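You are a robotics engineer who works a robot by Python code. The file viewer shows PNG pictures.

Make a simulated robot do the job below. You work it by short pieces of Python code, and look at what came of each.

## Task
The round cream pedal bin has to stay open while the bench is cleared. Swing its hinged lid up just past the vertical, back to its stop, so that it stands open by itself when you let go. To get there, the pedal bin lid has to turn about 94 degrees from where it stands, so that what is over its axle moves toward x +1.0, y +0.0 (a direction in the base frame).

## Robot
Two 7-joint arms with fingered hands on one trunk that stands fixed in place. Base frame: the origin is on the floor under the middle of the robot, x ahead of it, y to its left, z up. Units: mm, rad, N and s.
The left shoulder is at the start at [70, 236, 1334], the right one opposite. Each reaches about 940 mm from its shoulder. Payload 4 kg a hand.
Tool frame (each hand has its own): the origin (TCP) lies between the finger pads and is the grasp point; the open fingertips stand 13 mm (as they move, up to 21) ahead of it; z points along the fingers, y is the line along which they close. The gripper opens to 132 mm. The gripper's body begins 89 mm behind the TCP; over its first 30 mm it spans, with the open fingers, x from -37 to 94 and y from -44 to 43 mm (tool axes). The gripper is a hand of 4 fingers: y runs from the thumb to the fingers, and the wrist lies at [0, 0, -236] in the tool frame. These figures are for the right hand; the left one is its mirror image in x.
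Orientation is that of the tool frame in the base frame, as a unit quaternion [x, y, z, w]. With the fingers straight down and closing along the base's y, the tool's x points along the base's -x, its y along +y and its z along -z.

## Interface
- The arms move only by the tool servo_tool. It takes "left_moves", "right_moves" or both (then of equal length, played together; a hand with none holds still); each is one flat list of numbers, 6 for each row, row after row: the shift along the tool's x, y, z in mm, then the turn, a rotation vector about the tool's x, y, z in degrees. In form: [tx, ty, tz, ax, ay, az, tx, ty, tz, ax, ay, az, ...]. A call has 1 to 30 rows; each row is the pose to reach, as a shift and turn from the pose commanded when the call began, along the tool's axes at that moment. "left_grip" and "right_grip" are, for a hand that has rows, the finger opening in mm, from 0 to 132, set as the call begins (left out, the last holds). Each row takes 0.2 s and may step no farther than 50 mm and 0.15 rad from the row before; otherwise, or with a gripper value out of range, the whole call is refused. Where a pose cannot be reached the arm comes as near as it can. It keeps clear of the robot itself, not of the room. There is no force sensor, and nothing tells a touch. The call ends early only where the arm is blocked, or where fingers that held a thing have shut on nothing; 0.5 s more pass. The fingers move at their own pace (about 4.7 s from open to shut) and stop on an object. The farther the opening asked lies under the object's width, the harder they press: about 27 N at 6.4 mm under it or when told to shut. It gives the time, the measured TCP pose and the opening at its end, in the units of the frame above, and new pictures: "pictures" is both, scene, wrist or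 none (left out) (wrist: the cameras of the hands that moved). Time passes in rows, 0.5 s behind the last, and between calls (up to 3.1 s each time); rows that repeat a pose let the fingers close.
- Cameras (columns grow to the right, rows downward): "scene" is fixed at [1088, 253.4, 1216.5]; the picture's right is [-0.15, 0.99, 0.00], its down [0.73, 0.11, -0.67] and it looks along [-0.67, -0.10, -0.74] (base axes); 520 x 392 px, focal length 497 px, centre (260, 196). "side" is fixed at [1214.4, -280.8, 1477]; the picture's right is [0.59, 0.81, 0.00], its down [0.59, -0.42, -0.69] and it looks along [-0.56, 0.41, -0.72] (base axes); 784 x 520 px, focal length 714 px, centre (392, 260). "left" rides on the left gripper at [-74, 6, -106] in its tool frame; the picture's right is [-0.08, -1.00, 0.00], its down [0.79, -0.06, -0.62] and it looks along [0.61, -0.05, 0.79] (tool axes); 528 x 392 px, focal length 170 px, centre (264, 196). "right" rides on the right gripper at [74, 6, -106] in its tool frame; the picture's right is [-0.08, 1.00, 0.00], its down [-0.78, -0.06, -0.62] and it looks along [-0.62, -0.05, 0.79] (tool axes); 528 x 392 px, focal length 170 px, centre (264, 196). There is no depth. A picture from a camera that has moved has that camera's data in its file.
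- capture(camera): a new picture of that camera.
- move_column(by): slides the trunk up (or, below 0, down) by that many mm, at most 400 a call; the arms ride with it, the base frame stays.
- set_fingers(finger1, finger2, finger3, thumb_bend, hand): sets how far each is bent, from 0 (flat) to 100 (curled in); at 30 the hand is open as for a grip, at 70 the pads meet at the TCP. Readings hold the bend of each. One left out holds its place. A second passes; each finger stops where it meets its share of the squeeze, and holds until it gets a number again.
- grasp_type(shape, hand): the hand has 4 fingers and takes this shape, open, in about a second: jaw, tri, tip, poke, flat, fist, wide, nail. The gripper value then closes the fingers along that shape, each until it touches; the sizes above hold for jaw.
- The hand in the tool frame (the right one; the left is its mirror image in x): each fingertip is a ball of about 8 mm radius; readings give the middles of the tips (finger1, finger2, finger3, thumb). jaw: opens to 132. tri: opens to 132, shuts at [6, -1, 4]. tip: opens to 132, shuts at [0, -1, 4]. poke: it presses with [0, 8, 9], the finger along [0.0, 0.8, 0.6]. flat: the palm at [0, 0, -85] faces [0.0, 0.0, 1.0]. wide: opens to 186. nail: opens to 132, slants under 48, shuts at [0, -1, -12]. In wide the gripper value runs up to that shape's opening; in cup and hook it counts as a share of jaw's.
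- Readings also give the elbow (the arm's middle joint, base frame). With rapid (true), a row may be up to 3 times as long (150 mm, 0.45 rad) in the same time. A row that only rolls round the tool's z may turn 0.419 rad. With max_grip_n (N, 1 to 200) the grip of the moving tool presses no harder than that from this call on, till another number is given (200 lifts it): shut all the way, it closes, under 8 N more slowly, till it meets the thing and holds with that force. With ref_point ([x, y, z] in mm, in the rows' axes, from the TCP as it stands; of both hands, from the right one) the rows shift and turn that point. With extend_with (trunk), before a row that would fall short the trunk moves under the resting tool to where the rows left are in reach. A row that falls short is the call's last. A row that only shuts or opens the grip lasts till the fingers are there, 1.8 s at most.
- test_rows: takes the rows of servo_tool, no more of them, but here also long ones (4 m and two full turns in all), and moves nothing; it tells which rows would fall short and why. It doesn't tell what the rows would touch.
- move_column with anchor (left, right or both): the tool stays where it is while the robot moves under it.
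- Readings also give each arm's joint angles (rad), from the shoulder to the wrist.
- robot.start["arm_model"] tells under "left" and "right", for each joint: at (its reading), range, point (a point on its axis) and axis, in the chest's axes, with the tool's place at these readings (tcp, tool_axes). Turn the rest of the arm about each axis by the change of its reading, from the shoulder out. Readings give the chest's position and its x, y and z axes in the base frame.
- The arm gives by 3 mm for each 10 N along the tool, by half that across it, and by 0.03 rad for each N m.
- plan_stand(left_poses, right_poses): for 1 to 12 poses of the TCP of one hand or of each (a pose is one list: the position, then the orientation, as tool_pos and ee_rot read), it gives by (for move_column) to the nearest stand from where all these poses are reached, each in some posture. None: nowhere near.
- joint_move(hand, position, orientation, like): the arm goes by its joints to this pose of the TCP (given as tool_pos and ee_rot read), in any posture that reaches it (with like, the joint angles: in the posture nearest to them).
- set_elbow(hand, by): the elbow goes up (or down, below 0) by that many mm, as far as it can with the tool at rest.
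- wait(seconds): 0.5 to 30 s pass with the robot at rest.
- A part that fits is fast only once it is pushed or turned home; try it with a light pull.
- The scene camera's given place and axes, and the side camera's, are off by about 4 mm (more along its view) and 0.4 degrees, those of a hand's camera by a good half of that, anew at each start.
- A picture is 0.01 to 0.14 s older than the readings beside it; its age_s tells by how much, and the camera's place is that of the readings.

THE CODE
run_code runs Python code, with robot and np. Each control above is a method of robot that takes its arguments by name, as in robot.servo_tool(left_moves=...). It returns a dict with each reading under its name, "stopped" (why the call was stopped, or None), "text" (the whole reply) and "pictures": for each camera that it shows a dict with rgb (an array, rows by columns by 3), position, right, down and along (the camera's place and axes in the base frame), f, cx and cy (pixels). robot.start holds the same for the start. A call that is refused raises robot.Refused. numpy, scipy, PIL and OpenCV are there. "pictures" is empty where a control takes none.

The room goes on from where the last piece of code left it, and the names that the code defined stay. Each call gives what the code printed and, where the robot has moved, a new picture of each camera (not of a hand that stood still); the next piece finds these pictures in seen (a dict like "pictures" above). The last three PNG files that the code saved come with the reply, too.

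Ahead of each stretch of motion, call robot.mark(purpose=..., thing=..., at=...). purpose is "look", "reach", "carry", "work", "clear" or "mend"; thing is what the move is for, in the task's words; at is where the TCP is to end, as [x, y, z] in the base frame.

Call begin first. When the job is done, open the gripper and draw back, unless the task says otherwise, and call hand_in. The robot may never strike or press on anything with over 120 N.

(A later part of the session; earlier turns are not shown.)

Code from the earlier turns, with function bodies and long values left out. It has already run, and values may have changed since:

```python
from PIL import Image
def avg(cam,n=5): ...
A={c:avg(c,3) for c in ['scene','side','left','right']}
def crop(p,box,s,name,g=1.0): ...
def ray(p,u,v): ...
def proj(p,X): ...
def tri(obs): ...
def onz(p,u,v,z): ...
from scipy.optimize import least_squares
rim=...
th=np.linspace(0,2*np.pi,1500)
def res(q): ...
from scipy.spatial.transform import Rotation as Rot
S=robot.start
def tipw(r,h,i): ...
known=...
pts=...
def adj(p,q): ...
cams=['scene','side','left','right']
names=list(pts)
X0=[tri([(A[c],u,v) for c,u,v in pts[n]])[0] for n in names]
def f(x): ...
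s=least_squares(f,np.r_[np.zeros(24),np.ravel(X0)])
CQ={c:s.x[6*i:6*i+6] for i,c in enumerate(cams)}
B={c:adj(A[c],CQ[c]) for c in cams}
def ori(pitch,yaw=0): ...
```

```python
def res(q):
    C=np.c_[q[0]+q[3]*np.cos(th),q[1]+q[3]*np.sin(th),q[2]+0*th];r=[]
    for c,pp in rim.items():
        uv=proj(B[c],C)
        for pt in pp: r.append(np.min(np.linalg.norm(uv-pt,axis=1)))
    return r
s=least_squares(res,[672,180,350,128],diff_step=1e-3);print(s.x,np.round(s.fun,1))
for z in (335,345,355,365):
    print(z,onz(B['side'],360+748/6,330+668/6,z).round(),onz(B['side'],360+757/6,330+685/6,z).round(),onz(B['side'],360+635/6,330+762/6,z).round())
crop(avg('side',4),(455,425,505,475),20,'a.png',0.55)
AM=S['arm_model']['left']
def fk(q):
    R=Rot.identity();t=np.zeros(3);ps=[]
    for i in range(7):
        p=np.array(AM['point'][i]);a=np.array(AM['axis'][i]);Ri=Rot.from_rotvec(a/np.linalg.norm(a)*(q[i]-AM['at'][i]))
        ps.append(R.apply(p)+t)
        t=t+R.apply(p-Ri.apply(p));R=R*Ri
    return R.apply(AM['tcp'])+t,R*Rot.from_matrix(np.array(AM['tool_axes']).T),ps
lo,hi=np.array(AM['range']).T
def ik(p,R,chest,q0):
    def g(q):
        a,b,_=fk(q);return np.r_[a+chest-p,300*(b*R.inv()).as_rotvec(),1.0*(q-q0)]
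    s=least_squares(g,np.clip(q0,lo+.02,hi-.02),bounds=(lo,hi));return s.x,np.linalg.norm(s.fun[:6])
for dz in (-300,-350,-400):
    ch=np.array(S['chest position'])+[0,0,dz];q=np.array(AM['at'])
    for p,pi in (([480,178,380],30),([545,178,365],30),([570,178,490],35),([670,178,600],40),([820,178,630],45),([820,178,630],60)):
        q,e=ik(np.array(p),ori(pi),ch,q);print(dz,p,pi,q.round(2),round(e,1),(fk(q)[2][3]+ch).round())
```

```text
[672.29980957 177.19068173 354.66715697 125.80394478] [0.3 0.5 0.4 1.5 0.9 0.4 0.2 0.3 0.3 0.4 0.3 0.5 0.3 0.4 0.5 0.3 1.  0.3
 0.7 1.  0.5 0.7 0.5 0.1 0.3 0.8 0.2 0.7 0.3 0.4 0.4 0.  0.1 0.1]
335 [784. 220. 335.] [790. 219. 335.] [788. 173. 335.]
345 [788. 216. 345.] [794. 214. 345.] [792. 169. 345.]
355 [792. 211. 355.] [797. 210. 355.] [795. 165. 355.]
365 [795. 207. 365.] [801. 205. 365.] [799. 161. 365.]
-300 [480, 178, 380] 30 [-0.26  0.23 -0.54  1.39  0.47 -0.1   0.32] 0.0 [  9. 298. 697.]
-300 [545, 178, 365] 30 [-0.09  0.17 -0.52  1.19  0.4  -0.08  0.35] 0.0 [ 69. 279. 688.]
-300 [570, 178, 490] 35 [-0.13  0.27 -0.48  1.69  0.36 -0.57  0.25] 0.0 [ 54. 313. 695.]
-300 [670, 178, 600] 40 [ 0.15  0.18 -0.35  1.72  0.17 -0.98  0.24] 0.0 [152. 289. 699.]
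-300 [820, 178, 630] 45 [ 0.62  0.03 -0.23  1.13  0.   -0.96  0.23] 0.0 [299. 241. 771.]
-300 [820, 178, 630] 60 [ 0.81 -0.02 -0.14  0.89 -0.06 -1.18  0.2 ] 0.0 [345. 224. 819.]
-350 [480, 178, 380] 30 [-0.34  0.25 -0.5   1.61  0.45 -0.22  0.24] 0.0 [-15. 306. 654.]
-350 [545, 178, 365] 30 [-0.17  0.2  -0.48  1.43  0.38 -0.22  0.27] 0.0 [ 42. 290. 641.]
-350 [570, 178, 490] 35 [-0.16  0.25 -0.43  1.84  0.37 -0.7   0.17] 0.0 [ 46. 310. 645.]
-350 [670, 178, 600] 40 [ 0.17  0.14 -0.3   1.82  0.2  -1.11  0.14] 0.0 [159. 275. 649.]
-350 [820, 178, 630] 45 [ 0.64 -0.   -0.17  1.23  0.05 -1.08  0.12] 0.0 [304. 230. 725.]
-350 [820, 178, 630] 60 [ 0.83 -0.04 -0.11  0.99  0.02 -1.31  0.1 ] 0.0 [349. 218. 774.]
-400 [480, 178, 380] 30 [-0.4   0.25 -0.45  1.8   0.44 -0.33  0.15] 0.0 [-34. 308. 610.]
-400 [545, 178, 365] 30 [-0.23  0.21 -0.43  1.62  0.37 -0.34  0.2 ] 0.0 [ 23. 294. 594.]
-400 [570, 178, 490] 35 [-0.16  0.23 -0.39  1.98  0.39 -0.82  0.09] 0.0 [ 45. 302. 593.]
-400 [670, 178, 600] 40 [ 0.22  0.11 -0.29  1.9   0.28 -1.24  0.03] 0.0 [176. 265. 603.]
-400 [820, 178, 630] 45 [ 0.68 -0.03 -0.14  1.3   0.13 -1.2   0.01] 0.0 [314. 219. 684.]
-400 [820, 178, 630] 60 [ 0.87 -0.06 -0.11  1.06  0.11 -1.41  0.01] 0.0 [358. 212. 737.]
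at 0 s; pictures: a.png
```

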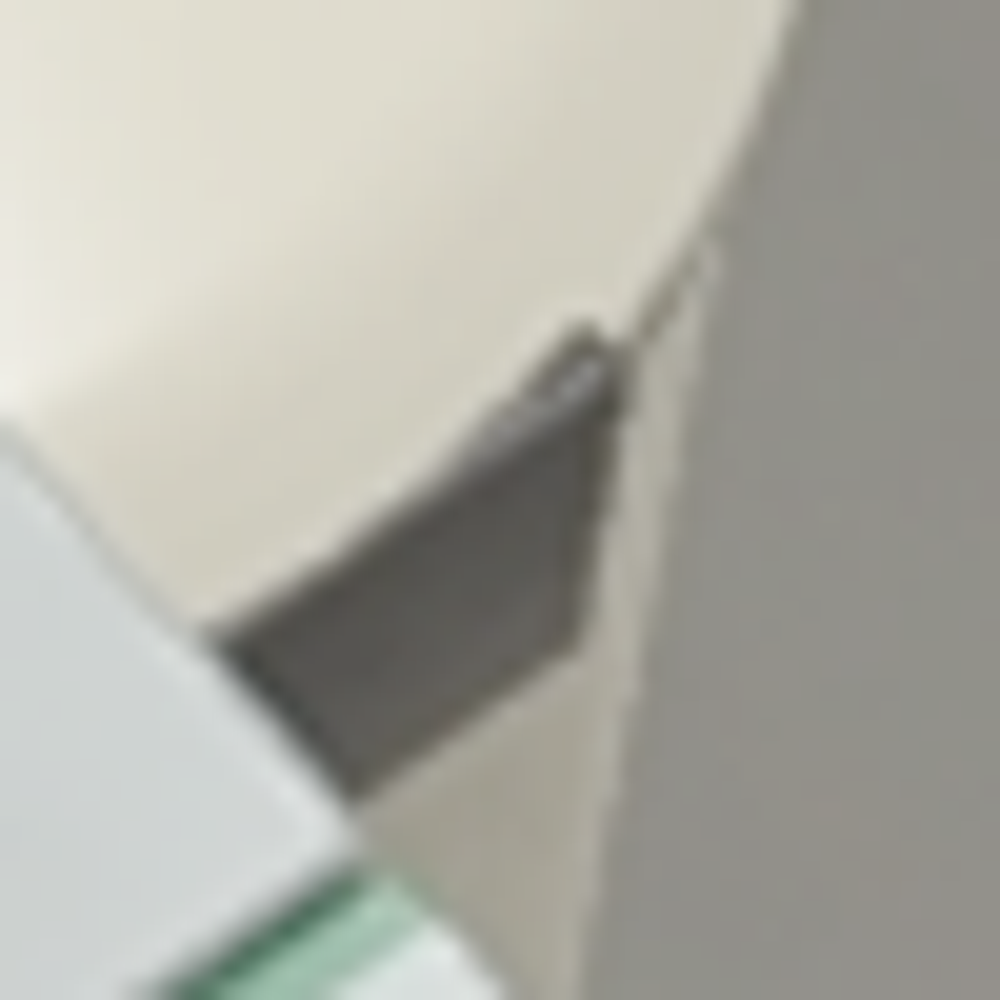

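```python
from scipy.spatial.transform import Slerp
def rows(p0,R0,poses):
    out=[]
    for p,R in poses: out+=list(R0.inv().apply(np.array(p)-p0))+list(np.degrees((R0.inv()*R).as_rotvec()))
    return [float(x) for x in out]
def ease(n,a=0.25):
    t=(np.arange(n)+.5)/n;v=np.minimum(1,np.minimum(t,1-t)/a);return np.minimum(np.cumsum(v)/v.sum(),1)
def line(p0,R0,p1,R1,n):
    sl=Slerp([0,1],Rot.concatenate([R0,R1]));return [(p0+(np.array(p1)-p0)*t,sl(t)) for t in ease(n)]
p0=np.array(S['left_tool_pos'])+[0,0,-320];R0=Rot.from_quat(S['left_ee_rot'])
pre=np.array([492,177.5,368.])
H=np.array([799,177.5,355.])
def arc(a,b0,pitch,tip):
    b=H+Rot.from_euler('y',a,degrees=True).apply(b0-H);R=ori(pitch);return b-R.apply(tip),R
ps=line(p0,R0,pre,ori(25),18)+[arc(a,np.array([538,177.5,340]),25+25*a/94,[0,-34,10]) for a in np.linspace(0,94,11)]
print(robot.test_rows(left_moves=rows(p0,R0,ps))['text'])
print(np.degrees((R0.inv()*ori(25)).magnitude()),ps[-1][0])
```

```text
every row is in reach
left fingertips at the last pose, as now bent (base frame): [[879.0, 154.0, 1011.0], [879.0, 177.0, 1011.0], [879.0, 200.0, 1011.0], [764.0, 177.0, 915.0]]
106.88811713811226 [821.86061386 177.5        645.92578738]
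at 0 s; pictures: scene, side
```

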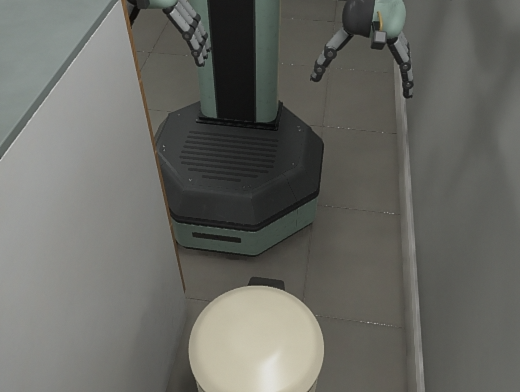

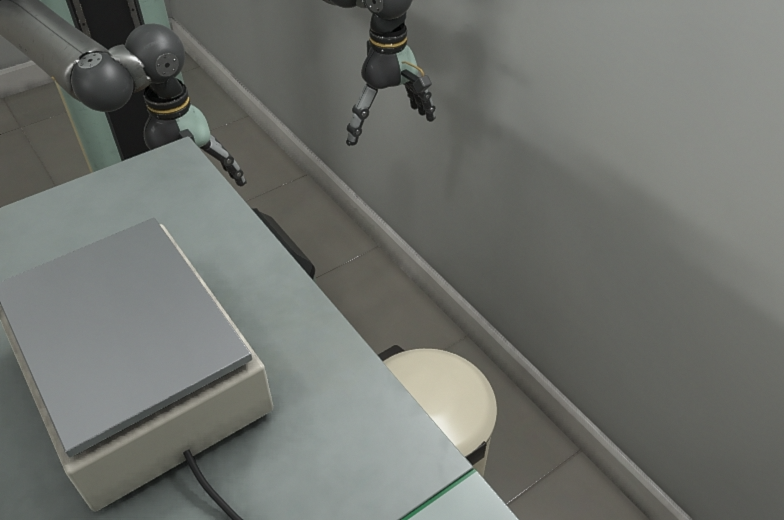

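```python
robot.mark(purpose='reach',thing='pedal bin lid',at=[492,177.5,368])
r=robot.move_column(by=-320);print(r['text'])
```

```text
time_s: 4.4
left_tool_pos: [370.4, 311.6, 424.0]
left_ee_rot: [0.0, 1.0, -0.001, -0.002]
left_finger_gap: 131.9
left_shape: jaw
left_bend: [30.0, 30.0, 30.0, 30.0]
left_fingertips: [[-23.0, 73.9, 5.2], [-0.1, 74.2, 5.0], [23.9, 74.3, 5.2], [0.7, -76.4, 3.4]]
left_joint angles: [-0.229, -0.038, 0.197, 1.866, 0.143, -1.635, 1.227]
left_elbow: [21.5, 231.7, 670.3]
right_tool_pos: [333.3, -41.6, 423.2]
right_ee_rot: [-0.001, 1.0, -0.001, -0.001]
right_finger_gap: 131.8
right_shape: jaw
right_bend: [30.0, 30.0, 30.0, 30.0]
right_fingertips: [[22.5, 73.7, 5.0], [0.5, 74.0, 5.9], [-22.2, 73.7, 6.2], [0.1, -75.6, 3.9]]
right_joint angles: [-0.117, -0.154, -0.204, 1.681, -1.429, -1.747, 0.044]
right_elbow: [58.4, -175.0, 672.6]
trunk travel left (down, up): [-494.0, 446.0]
chest position: [2.0, 1.1, 1015.7]
chest axes: [[1.0, 0.0, -0.0015], [0.0, 1.0, -0.0007], [0.0015, 0.0007, 1.0]]
at 4 s; pictures: scene, right, left, side
```

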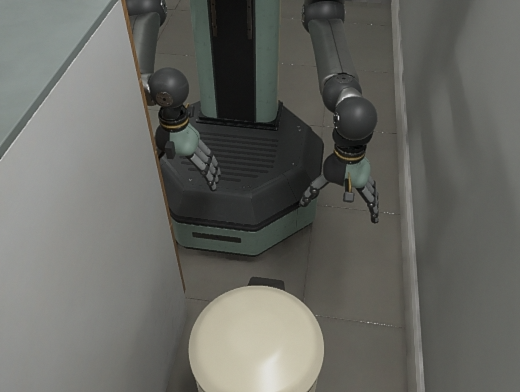

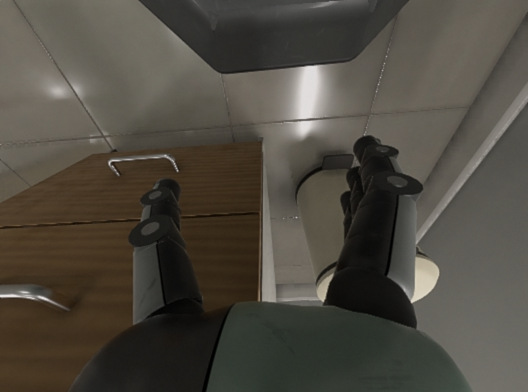

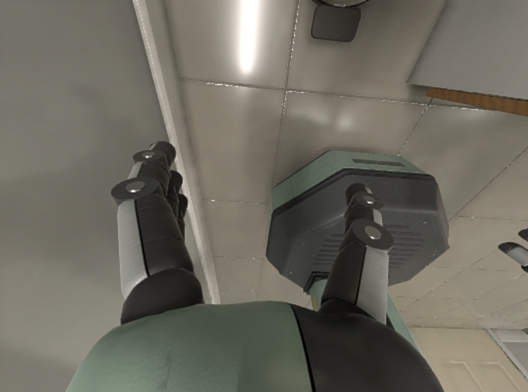

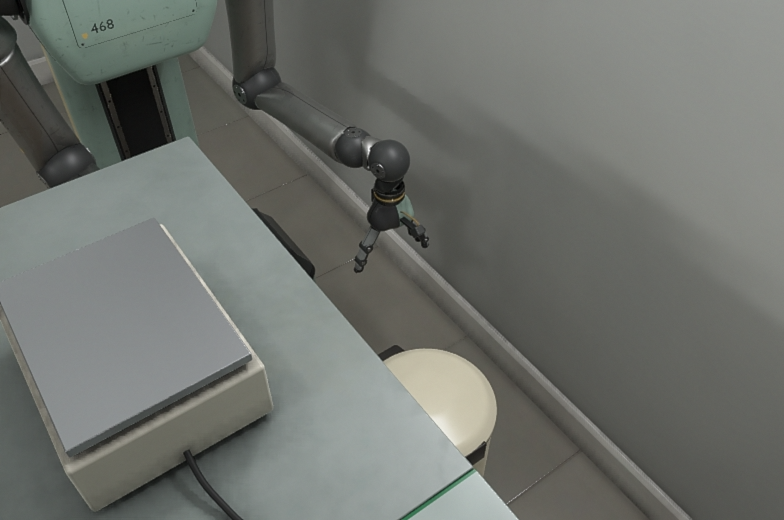

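```python
r1=r;A1={c:avg(c,3) for c in cams}
p0=np.array(r['left_tool_pos']);R0=Rot.from_quat(r['left_ee_rot'])
mv=rows(p0,R0,line(p0,R0,pre,ori(25),19))
t=robot.test_rows(left_moves=mv)['text'];print(t)
if t.startswith('every row'):
    robot.mark(purpose='reach',thing='pedal bin lid',at=[492,177.5,368])
    r=robot.servo_tool(left_moves=mv,left_grip=50);print(r['text'])
    r2=r;A2={c:avg(c,3) for c in cams}
    crop(A2['left'],(130,20,400,300),4,'a.png',0.7)
    crop(A2['side'],(310,260,450,390),7,'b.png',0.7)
```

```text
every row is in reach
left fingertips at the last pose, as now bent (base frame): [[528.0, 154.0, 433.0], [528.0, 177.0, 433.0], [528.0, 200.0, 433.0], [464.0, 177.0, 297.0]]
time_s: 9.1
left_tool_pos: [492.1, 177.7, 367.9]
left_ee_rot: [0.597, 0.597, 0.38, 0.379]
left_finger_gap: 49.6
left_shape: jaw
left_bend: [55.0, 55.0, 55.0, 55.0]
left_fingertips: [[-22.4, 32.7, 6.3], [-0.6, 32.9, 5.9], [22.7, 32.7, 6.1], [0.6, -34.6, 3.8]]
left_joint angles: [0.188, 0.48, -1.457, 1.239, 0.99, -0.382, 0.894]
left_elbow: [133.7, 371.3, 698.7]
right_tool_pos: [333.2, -41.7, 422.8]
right_ee_rot: [-0.001, 1.0, -0.001, -0.001]
right_finger_gap: 131.8
right_shape: jaw
right_bend: [30.0, 30.0, 30.0, 30.0]
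right_fingertips: [[22.5, 73.7, 5.0], [0.5, 74.0, 5.9], [-22.2, 73.7, 6.2], [0.1, -75.6, 3.9]]
right_joint angles: [-0.119, -0.154, -0.204, 1.681, -1.429, -1.747, 0.045]
right_elbow: [58.4, -175.0, 672.6]
left joints allow a turn about the tool's z of: [4.538, -3.142]
trunk travel left (down, up): [-494.0, 446.0]
chest position: [2.2, 1.2, 1015.4]
chest axes: [[1.0, 0.0, -0.0017], [0.0, 1.0, -0.0008], [0.0017, 0.0008, 1.0]]
at 9 s; pictures: scene, left, side, a.png, b.png
```

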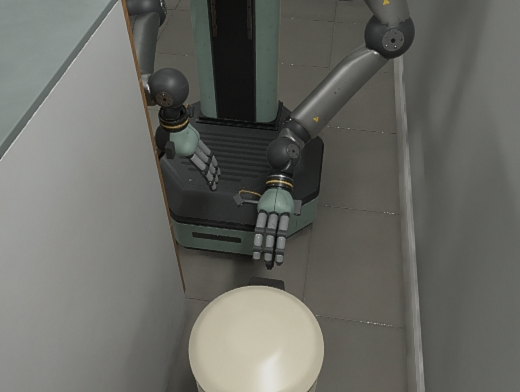

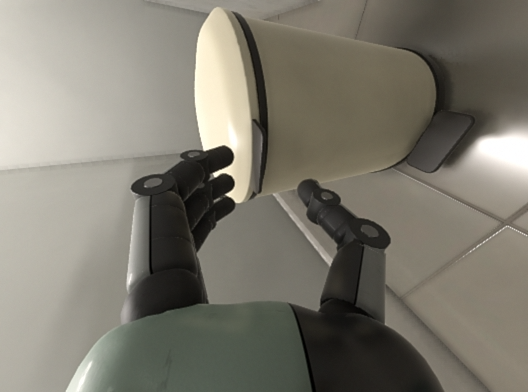

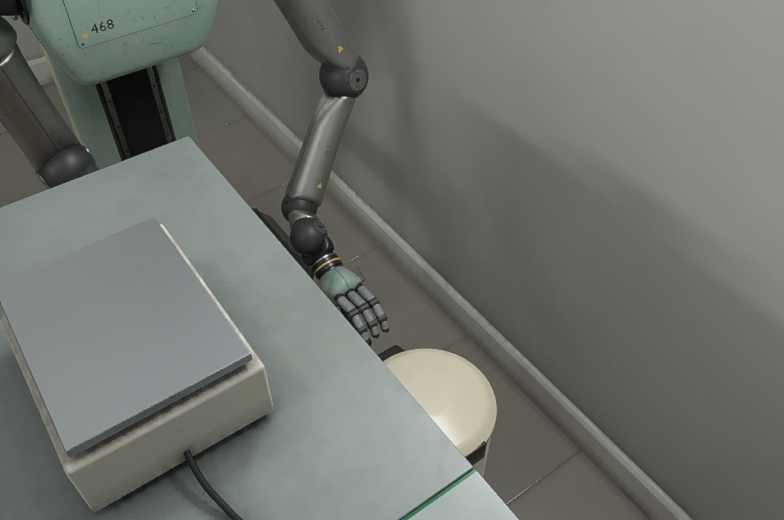

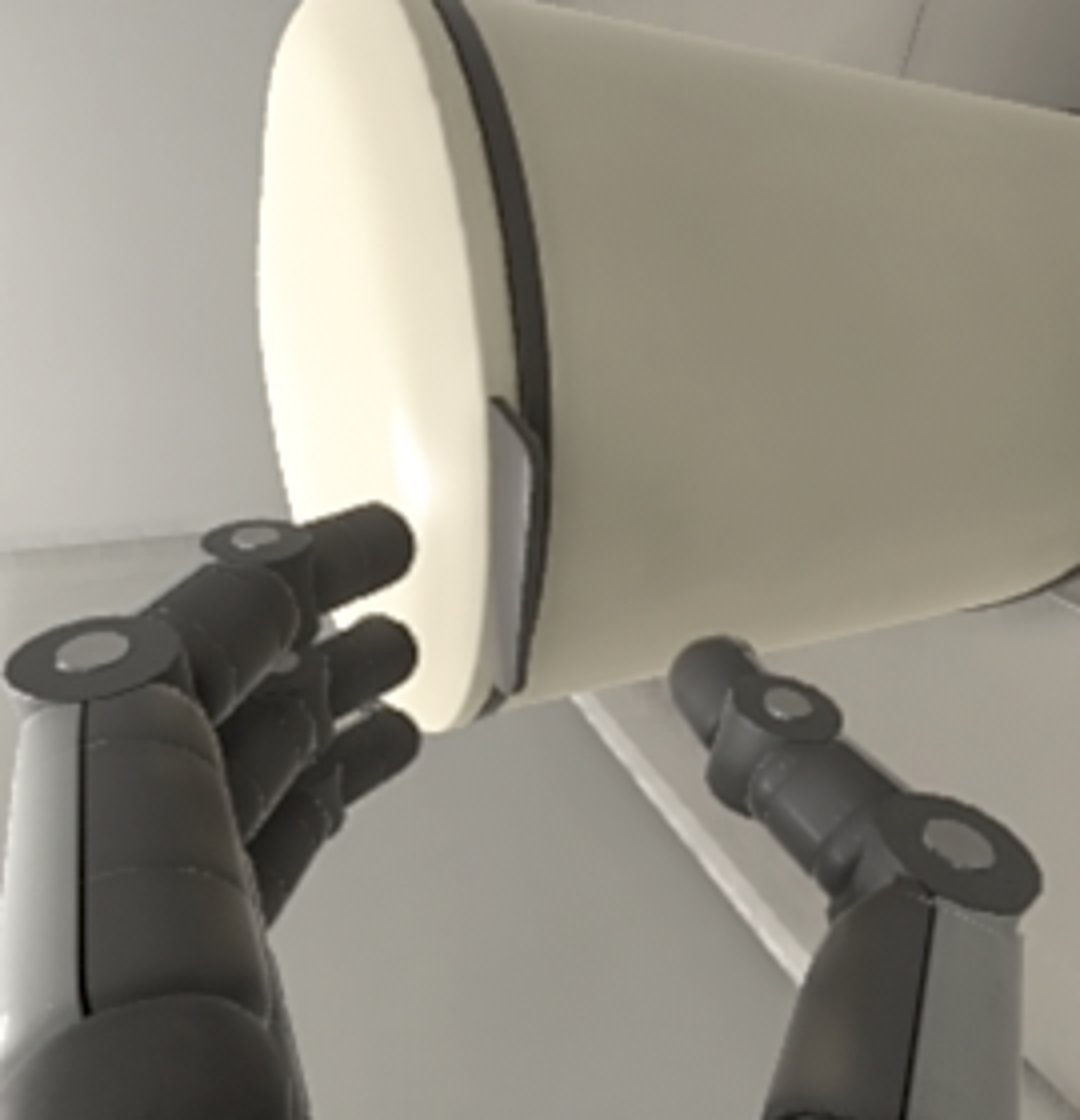

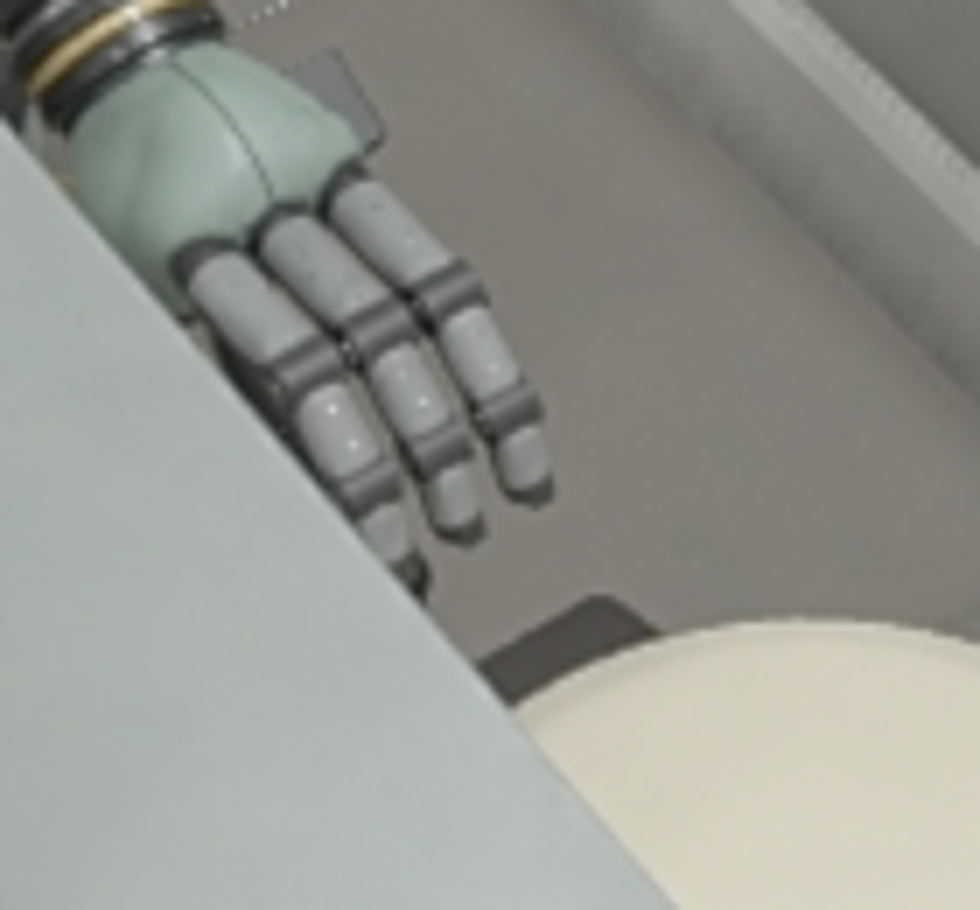

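```python
crop(A2['left'],(225,105,290,210),11,'a.png',0.6)
L=A2['left']
for i,uv in enumerate([(130+372/4,20+545/4),(130+380/4,20+652/4),(130+386/4,20+740/4),(130+712/4,20+676/4)]):
    print(i,tipw(r2,'left',i).round(1),proj(L,tipw(r2,'left',i)).round(1),uv)
print(tri([(L,130+532/4,20+440/4),(B['scene'],235+262/16,265+184/16)]))
print(tri([(L,130+514/4,20+696/4),(B['scene'],235+778/16,265+245/16),(B['side'],370+520/20,335+185/20)]))
print(tri([(L,130+491/4,20+397/4),(B['scene'],235+200/16,265+330/16)]))
import cv2
def over(p,curves,box,s,name,g=0.7):
    a=(255*(p['rgb']/255.)**g).astype(np.uint8)
    im=Image.fromarray(a).crop(box); im=np.array(im.resize((im.width*s,im.height*s),Image.BICUBIC))
    for C,col in curves:
        for u,v in (proj(p,np.atleast_2d(C))-box[:2])*s:
            if abs(u)<5000 and abs(v)<5000: cv2.circle(im,(int(u),int(v)),2,col,-1)
    Image.fromarray(im).save(name)
def circ(z,R,c=(672.3,177.2),n=200):
    t=np.linspace(0,2*np.pi,n);return np.c_[c[0]+R*np.cos(t),c[1]+R*np.sin(t),z+0*t]
over(L,[(circ(355,125.8),(255,0,0)),(circ(345,125.8),(0,255,0)),(circ(335,125.8),(0,0,255))],(180,0,330,220),5,'b.png')
Sc=adj(A2['scene'],CQ['scene'])
over(Sc,[(np.array([tipw(r2,'left',i) for i in range(4)]),(255,0,0))],(235,230,305,300),14,'c.png')
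```

```text
0 [511.7 155.3 394.8] [220.2 154.1] (223.0, 156.25)
1 [511.4 177.1 395.2] [222.2 180.6] (225.0, 183.0)
2 [511.5 200.4 394.9] [224.5 203.3] (226.5, 205.0)
3 [480.9 178.3 335. ] [308. 189.] (308.0, 189.0)
(array([528.79262106, 145.19327947, 354.7190349 ]), [array([ 0. , -1.6]), array([ 0.6, -0.1])])
(array([528.43544194, 211.24725435, 354.45143426]), [array([ 0.3, -1.3]), array([0.3, 0.1]), array([-0. , -0.6])])
(array([551.45139696, 141.79806556, 354.81225531]), [array([-0.1, -2.5]), array([ 1. , -0.1])])
at 9 s; pictures: a.png, b.png, c.png
```

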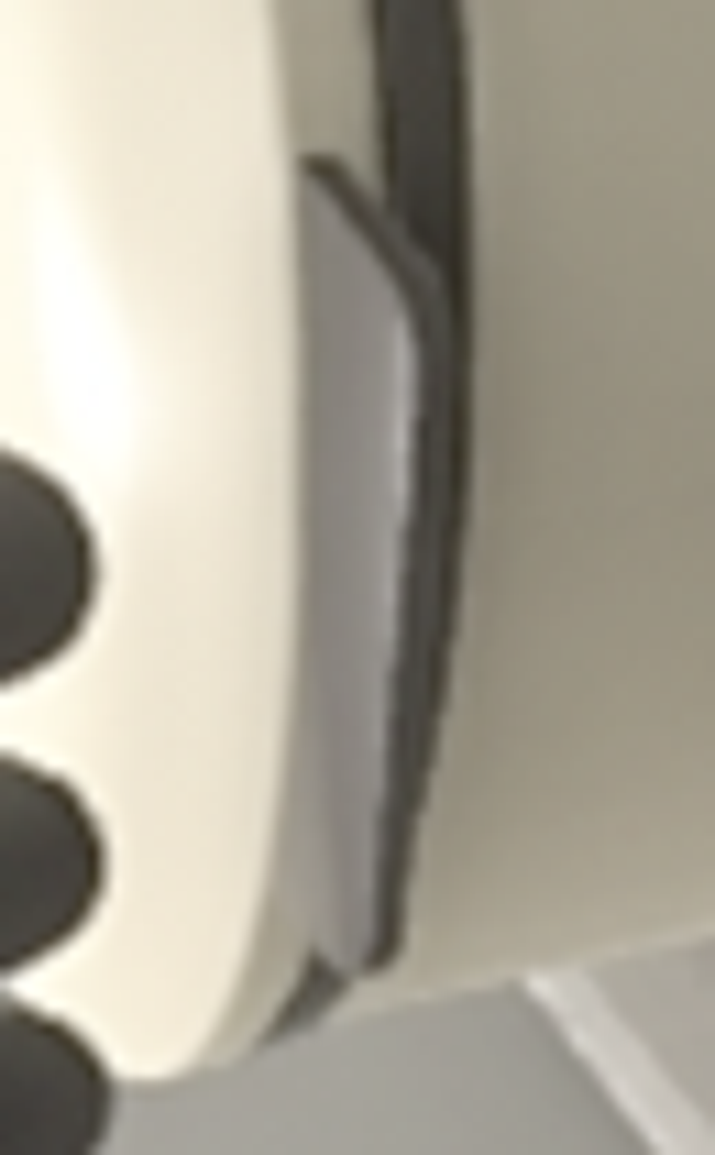

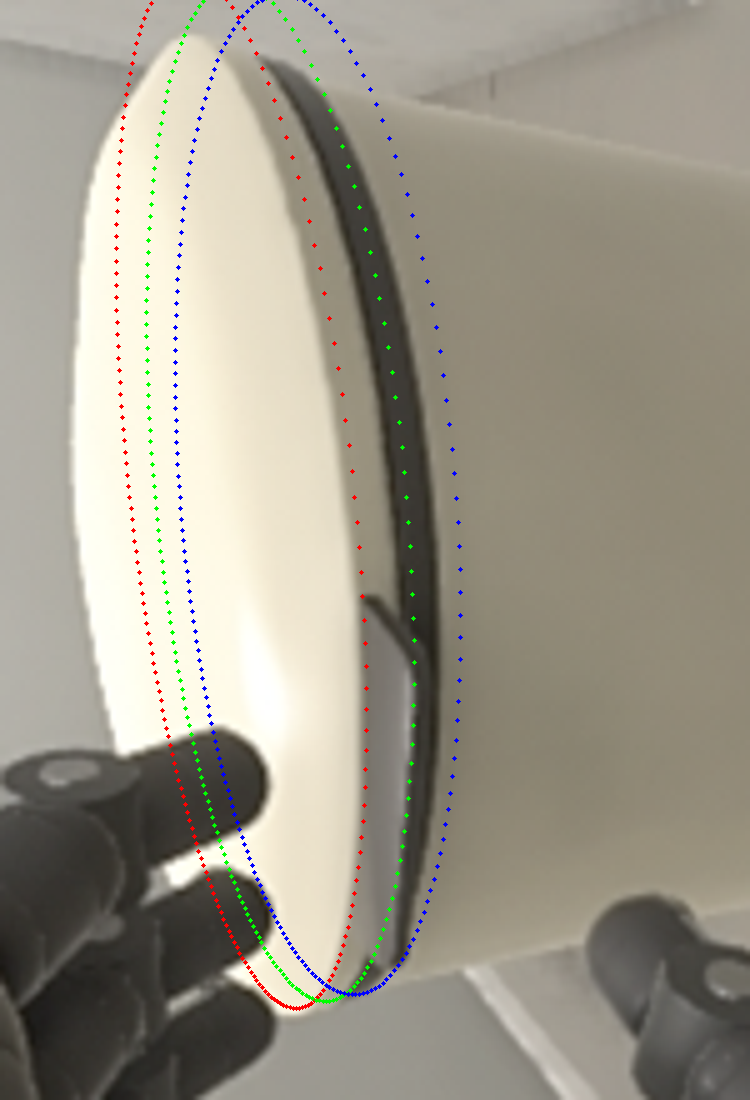

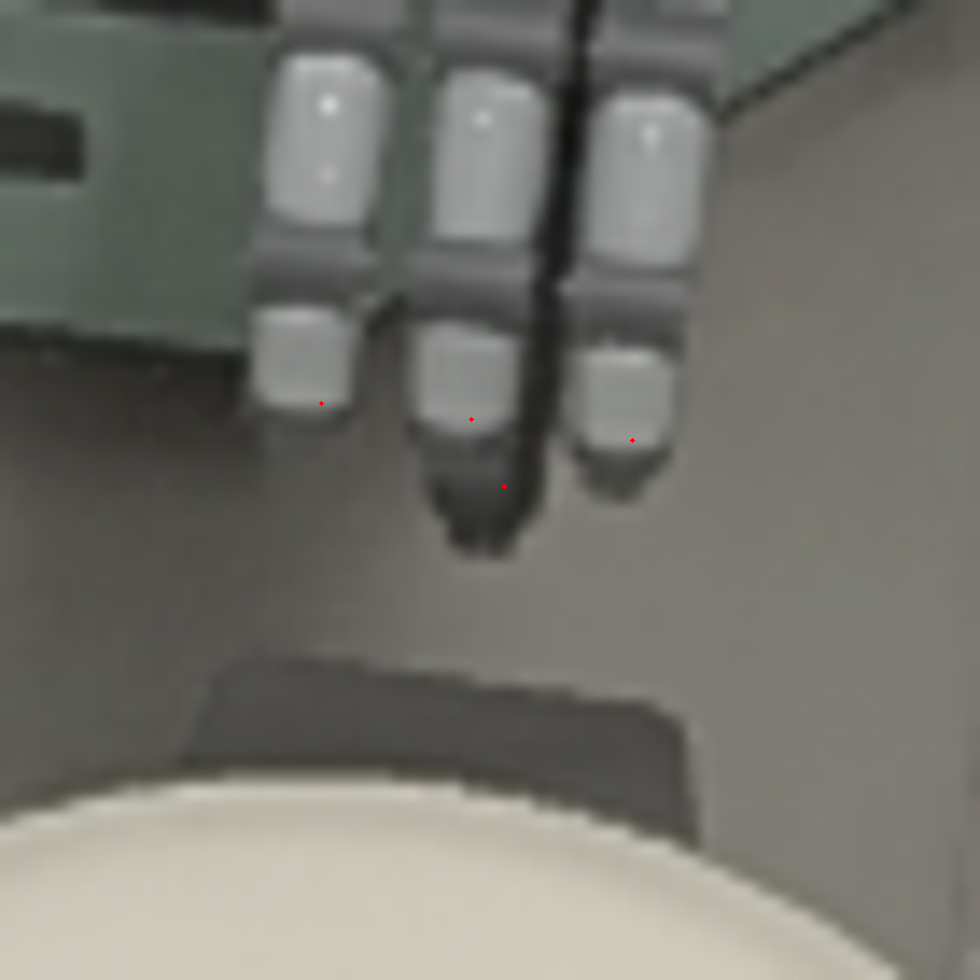

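```python
def adjc(p,q):
    M=np.array([p['right'],p['down'],p['along']]).T;return adj(p,np.r_[M@q[:3],M@q[3:]])
V={'scene':(A['scene'],0),'side':(A['side'],1),'left':(A['left'],2),'right':(A['right'],3),'L2':(A2['left'],2)}
known2=known+[('scene',tipw(r2,'left',0),(235+302/14,230+400/14)),('scene',tipw(r2,'left',1),(235+462/14,230+422/14)),('scene',tipw(r2,'left',2),(235+620/14,230+443/14)),('scene',tipw(r2,'left',3),(235+486/14,230+485/14)),
('side',tipw(r2,'left',2),(310+528/7,260+480/7)),('side',tipw(r2,'left',1),(310+459/7,260+519/7)),
('L2',tipw(r2,'left',0),(223,156.2)),('L2',tipw(r2,'left',1),(225,183)),('L2',tipw(r2,'left',2),(226.5,205)),('L2',tipw(r2,'left',3),(308,189))]
pts2={k:list(v) for k,v in pts.items()};pts2['tabR'].append(('L2',225+425/11,105+305/11));pts2['tabL'].append(('L2',225+368/11,105+985/11))
c_top=[(180+x/5,y/5) for x,y in [(190,35),(262,115),(298,210),(325,345),(345,470),(357,590),(340,950),(295,1016)]]
c_bot=[(180+x/5,y/5) for x,y in [(258,58),(302,110),(345,215),(377,360),(393,480),(398,590),(350,995)]]
c_ring=[(180+x/5,y/5) for x,y in [(328,92),(378,205),(415,365),(432,510),(439,650),(430,810)]]
def cd(p,C,pp):
    uv=proj(p,C);out=[]
    for pt in pp:
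        i=np.argmin(np.linalg.norm(uv-pt,axis=1));t=uv[(i+1)%len(uv)]-uv[i-1];t/=np.linalg.norm(t);d=pt-uv[i];out.append(t[0]*d[1]-t[1]*d[0])
    return np.array(out)
def f(x):
    C={c:adjc(p,x[6*i:6*i+6]) for c,(p,i) in V.items()};r=[]
    for i in range(4):
        k=1 if i<2 else .55
        r+=list(x[6*i:6*i+3]/(np.array([3,3,5])*k))+list(x[6*i+3:6*i+6]/(.35*k))
    for c,X,uv in known2: r+=list((proj(C[c],X)-uv)/(1.2 if c=='L2' else .8))
    for j,n in enumerate(names):
        for c,u,v in pts2[n]: r+=list((proj(C[c],x[30+3*j:33+3*j])-[u,v])/0.7)
    cx,cy,R,z1,z2,z3=x[24:30]
    for c,pp in rim.items(): r+=list(cd(C[c],circ(z1-1,R,(cx,cy),900),pp)/1.2)
    for z,pp in((z1,c_top),(z2,c_bot),(z3,c_ring)): r+=list(cd(C['L2'],circ(z,R,(cx,cy),900),pp)/0.8)
    return r
s=least_squares(f,np.r_[np.zeros(24),672,177,125,357,347,339,np.ravel(X0)],loss='soft_l1')
print(np.round(s.x[:24].reshape(4,6),2),s.x[24:30].round(1));print(np.round(s.fun[24:],1))
for j,n in enumerate(names): print(n,s.x[30+3*j:33+3*j].round(1))
Q={c:s.x[6*i:6*i+6] for i,c in enumerate(cams)}
Sd=adjc(A['side'],Q['side']);L=adjc(A2['left'],Q['left'])
for z in (345,350,355,360): print(z,onz(Sd,455+590/20,425+322/20,z).round(),onz(Sd,455+632/20,425+365/20,z).round(),onz(Sd,455+210/20,425+630/20,z).round())
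for nm,(u,v),y in (('tip',(308,189),178),('dip',(130+787/4,20+703/4),168.5),('pip',(130+958/4,20+843/4),167.5)):
    o,d=ray(L,u,v);print(nm,(o+d*(y-o[1])/d[1]).round(1))
# upper bound of the dome from its outline
sil=[(180+x/5,y/5) for x,y in [(165,50),(125,105),(92,170),(78,280),(70,430),(80,570),(115,745)]]
for rr in (120,115,110,105,100,90,70,40):
    z=357
    while z<420 and cd(L,circ(z,rr,s.x[24:26],900),sil).__abs__().min()>0.5: z+=0.25
    print(rr,z)
```

```text
[[-0.93 -0.14 -2.71  0.27 -0.31 -0.2 ]
 [-1.56  0.93  1.18 -0.07 -0.33  0.05]
 [-0.61 -0.4  -4.45  0.34 -0.05 -0.58]
 [ 1.46  0.61  0.25 -0.08  0.06  0.1 ]] [673.3 180.  125.  356.9 347.7 339.9]
[-0.2 -0.4 -0.4  0.9 -0.1  0.2 -0.5 -0.4 -0.   0.3  0.8  0.4  0.8  0.3
 -1.3  0.6  0.8  0.1 -0.1 -0.5  0.1 -0.4  0.7 -0.   0.  -0.2 -0.2 -0.2
  0.2  0.5 -0.3 -0.6 -0.1 -0.7 -0.4  1.8  0.   0.2 -0.  -0.4  1.5 -0.3
  0.3  0.3  0.4  0.4  0.1 -0.2  0.3  0.   0.3  0.9  0.2  0.1 -0.2  0.2
 -0.1  0.3 -0.2  0.2 -0.2  0.4 -0.4 -0.3 -0.4 -0.9  0.1 -0.4  0.2 -0.2
  0.2 -0.5 -0.8 -1.9 -0.4 -0.7  0.1  0.1 -0.1 -0.   0.1 -0.   0.2 -0.3
 -0.   1.6  1.   0.5  0.3  0.2 -0.2  0.7  0.6  0.1  0.2 -0.   0.5 -0.2
 -1.  -0.1  0.3  0.5 -0.  -0.1  0.1  0.5  0.6 -0.4  0.2  0.5  0.1 -0.6
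 -0.6 -0.2  0.   0.1 -0.3 -0.   0.8 -0.1  0.1  0.1 -0.2 -0.1 -1.6 -0.2
  0.7  0.4  0.2 -0.8  0.2  0.3  0.3  0.1 -0.3 -0.1 -0.2]
tabL [529.1 212.5 355.2]
tabR [529.4 145.9 355.1]
pedL [499.9 226.8  36.8]
pedR [499.9 133.4  33.5]
dr0 [423.1 -54.6  71.8]
dr1 [421.8 -53.4 358.4]
dr2 [421.5 -52.7 579.5]
dr3 [423.6 -52.7 738.7]
345 [787. 219. 345.] [792. 219. 345.] [790. 172. 345.]
350 [788. 216. 350.] [794. 217. 350.] [792. 170. 350.]
355 [790. 214. 355.] [796. 214. 355.] [794. 168. 355.]
360 [792. 212. 360.] [798. 212. 360.] [795. 166. 360.]
tip [482.9 178.  333.1]
dip [461.3 168.5 335.7]
pip [426.8 167.5 335.6]
120 364.0
115 367.25
110 372.75
105 375.0
100 376.5
90 379.25
70 385.0
40 389.75
at 9 s; pictures: none, as the robot has not moved
```

```python
TIP=np.array([0.3,-34.6,4.2])
pc,Rc=pre.copy(),ori(25)
p1=np.array([537,179.5,338.5])-Rc.apply(TIP);print(p1)
robot.mark(purpose='reach',thing='pedal bin lid',at=[float(x) for x in p1])
r=robot.servo_tool(left_moves=rows(pc,Rc,line(pc,Rc,p1,Rc,6)));print(r['text'])
pc=p1;r3=r;A3={c:avg(c,3) for c in ('left','scene','side')}
print(tipw(r,'left',3))
crop(A3['left'],(180,100,380,290),5,'a.png',0.6)
```

```text
[547.81609915 179.2        371.63324613]
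time_s: 10.6
left_tool_pos: [549.1, 179.1, 370.8]
left_ee_rot: [0.596, 0.596, 0.38, 0.38]
left_finger_gap: 49.6
left_shape: jaw
left_bend: [55.0, 55.0, 55.0, 55.0]
left_fingertips: [[-22.4, 32.7, 6.3], [-0.6, 32.9, 5.9], [22.7, 32.7, 6.1], [0.6, -34.6, 3.8]]
left_joint angles: [0.272, 0.449, -1.421, 1.159, 0.874, -0.389, 0.953]
left_elbow: [158.9, 357.9, 701.2]
right_tool_pos: [333.2, -41.7, 422.7]
right_ee_rot: [-0.001, 1.0, -0.001, -0.001]
right_finger_gap: 131.8
right_shape: jaw
right_bend: [30.0, 30.0, 30.0, 30.0]
right_fingertips: [[22.5, 73.7, 5.0], [0.5, 74.0, 5.9], [-22.2, 73.7, 6.2], [0.1, -75.6, 3.9]]
right_joint angles: [-0.117, -0.152, -0.206, 1.681, -1.429, -1.745, 0.047]
right_elbow: [60.7, -176.4, 674.1]
left joints allow a turn about the tool's z of: [4.712, -3.142]
trunk travel left (down, up): [-494.0, 446.0]
chest position: [2.5, 1.1, 1015.7]
chest axes: [[1.0, 0.0, -0.0019], [0.0, 1.0, -0.0007], [0.0019, 0.0007, 1.0]]
[537.94546211 179.7        337.82764363]
at 11 s; pictures: scene, left, side, a.png
```

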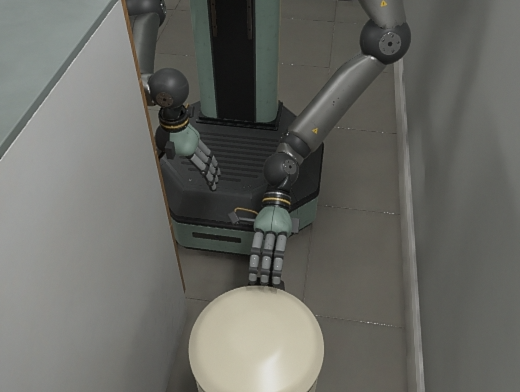

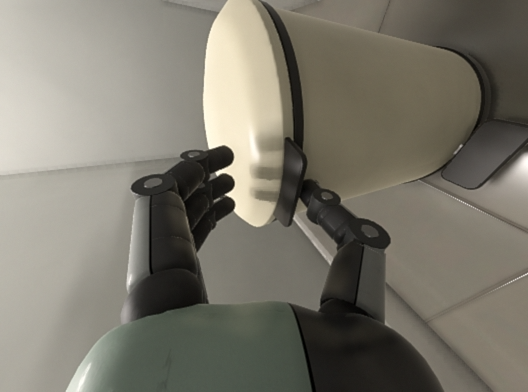

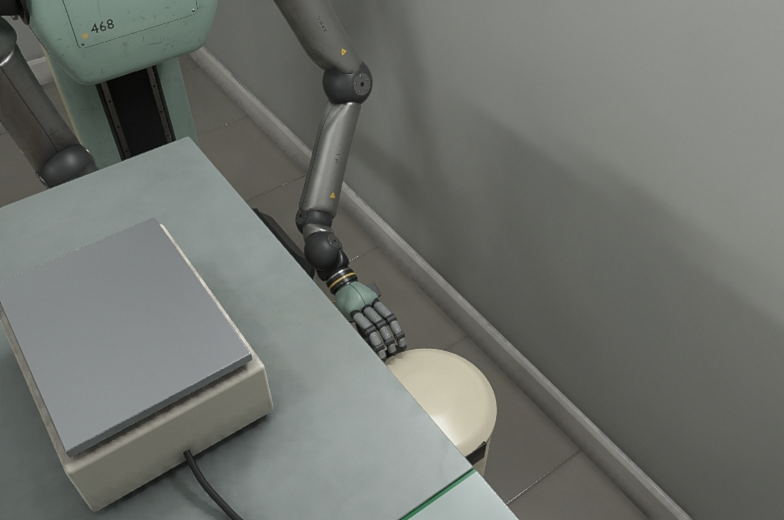

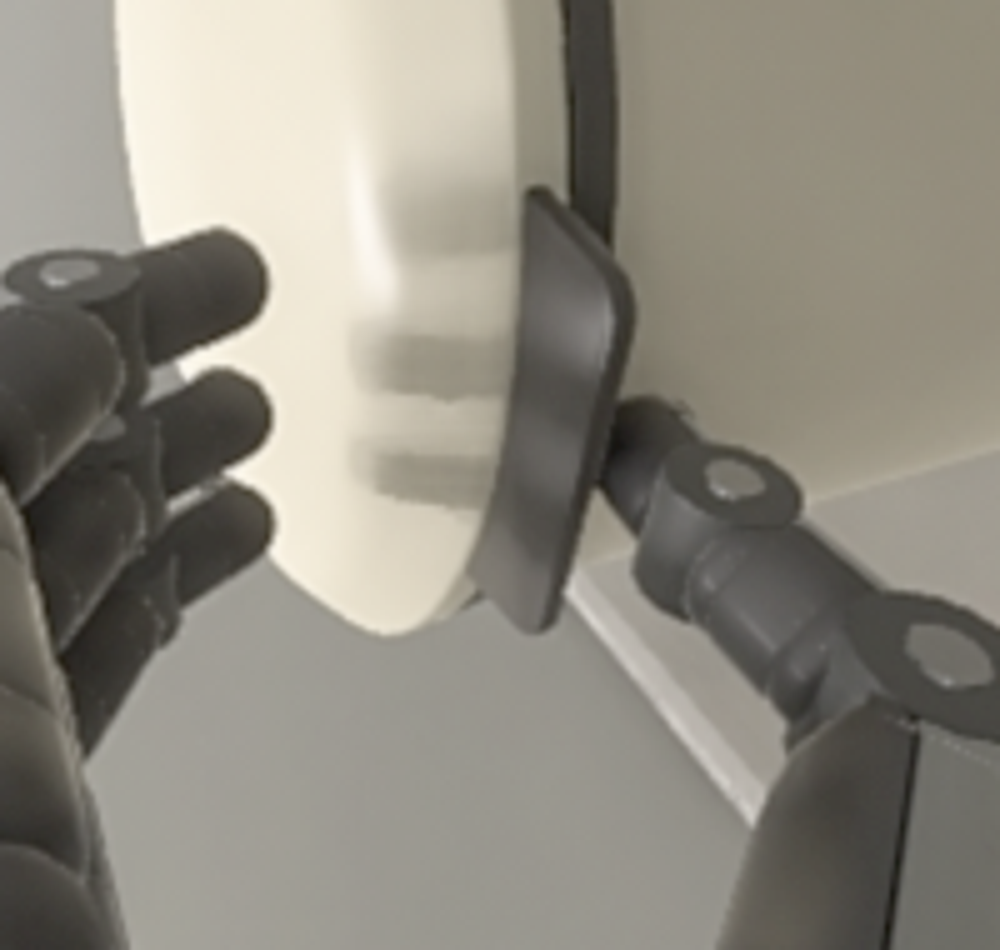

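```python
L3=adjc(A3['left'],Q['left'])
c1=tri([(L,225+425/11,105+305/11),(L3,180+622/5,100+295/5)]);c2=tri([(L,225+368/11,105+985/11),(L3,180+540/5,100+638/5)]);print(c1,c2)
H=np.array([796,179.5,352.]);b0=np.array([537.5,179.5,344.3])
pit=lambda a:25+25*max(a,0)/94
angs=-1.3+(55+1.3)*ease(17)
mv=rows(pc,Rc,[arc(a,b0,pit(a),TIP) for a in angs])
t=robot.test_rows(left_moves=rows(pc,Rc,[arc(a,b0,pit(a),TIP) for a in np.linspace(0,97,28)]))['text'];print(t)
if t.startswith('every row') and c1[0][0]<534:
    pe,Re=arc(55,b0,pit(55),TIP)
    robot.mark(purpose='work',thing='pedal bin lid',at=[float(x) for x in pe])
    r=robot.servo_tool(left_moves=mv);print(r['text']);pc,Rc=pe,Re
    r4=r;A4={c:avg(c,3) for c in cams};print(pe,tipw(r,'left',3))
    crop(A4['left'],(180,100,380,290),5,'a.png',0.6)
    crop(A4['side'],(370,250,530,490),5,'b.png',0.7)
    crop(A4['scene'],(170,220,350,392),6,'c.png',0.7)
```

```text
(array([527.83467861, 145.46411118, 356.10076137]), [array([-0.1,  0.2]), array([ 0.2, -0.2])]) (array([528.58384079, 211.12309553, 355.23922752]), [array([ 0.5, -0.5]), array([-0.6,  0.6])])
every row is in reach
left fingertips at the last pose, as now bent (base frame): [[873.0, 155.0, 652.0], [873.0, 178.0, 652.0], [873.0, 201.0, 652.0], [819.0, 178.0, 611.0]]
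time_s: 14.4
left_tool_pos: [660.8, 179.9, 589.5]
left_ee_rot: [0.64, 0.638, 0.304, 0.301]
left_finger_gap: 49.1
left_shape: jaw
left_bend: [55.0, 55.0, 55.0, 55.0]
left_fingertips: [[-22.4, 32.7, 6.3], [-0.6, 32.9, 5.9], [22.7, 32.7, 6.1], [0.0, -34.3, 4.3]]
left_joint angles: [0.492, 0.67, -0.923, 1.78, -0.07, -1.018, 1.134]
left_elbow: [222.1, 434.1, 768.9]
right_tool_pos: [333.1, -41.5, 422.7]
right_ee_rot: [-0.001, 1.0, -0.001, -0.001]
right_finger_gap: 131.8
right_shape: jaw
right_bend: [30.0, 30.0, 30.0, 30.0]
right_fingertips: [[22.5, 73.7, 5.0], [0.5, 74.0, 5.9], [-22.2, 73.7, 6.2], [0.1, -75.6, 3.9]]
right_joint angles: [-0.12, -0.157, -0.201, 1.686, -1.429, -1.751, 0.04]
right_elbow: [58.4, -174.8, 669.2]
left joints allow a turn about the tool's z of: [5.585, -2.618]
trunk travel left (down, up): [-494.0, 446.0]
chest position: [2.3, 0.6, 1013.7]
chest axes: [[1.0, 0.0001, -0.0023], [-0.0001, 1.0, -0.001], [0.0023, 0.001, 1.0]]
[660.25589512 179.2        588.66211568] [642.38492249 180.06126317 560.24527535]
at 14 s; pictures: scene, left, side, a.png, b.png, c.png
```

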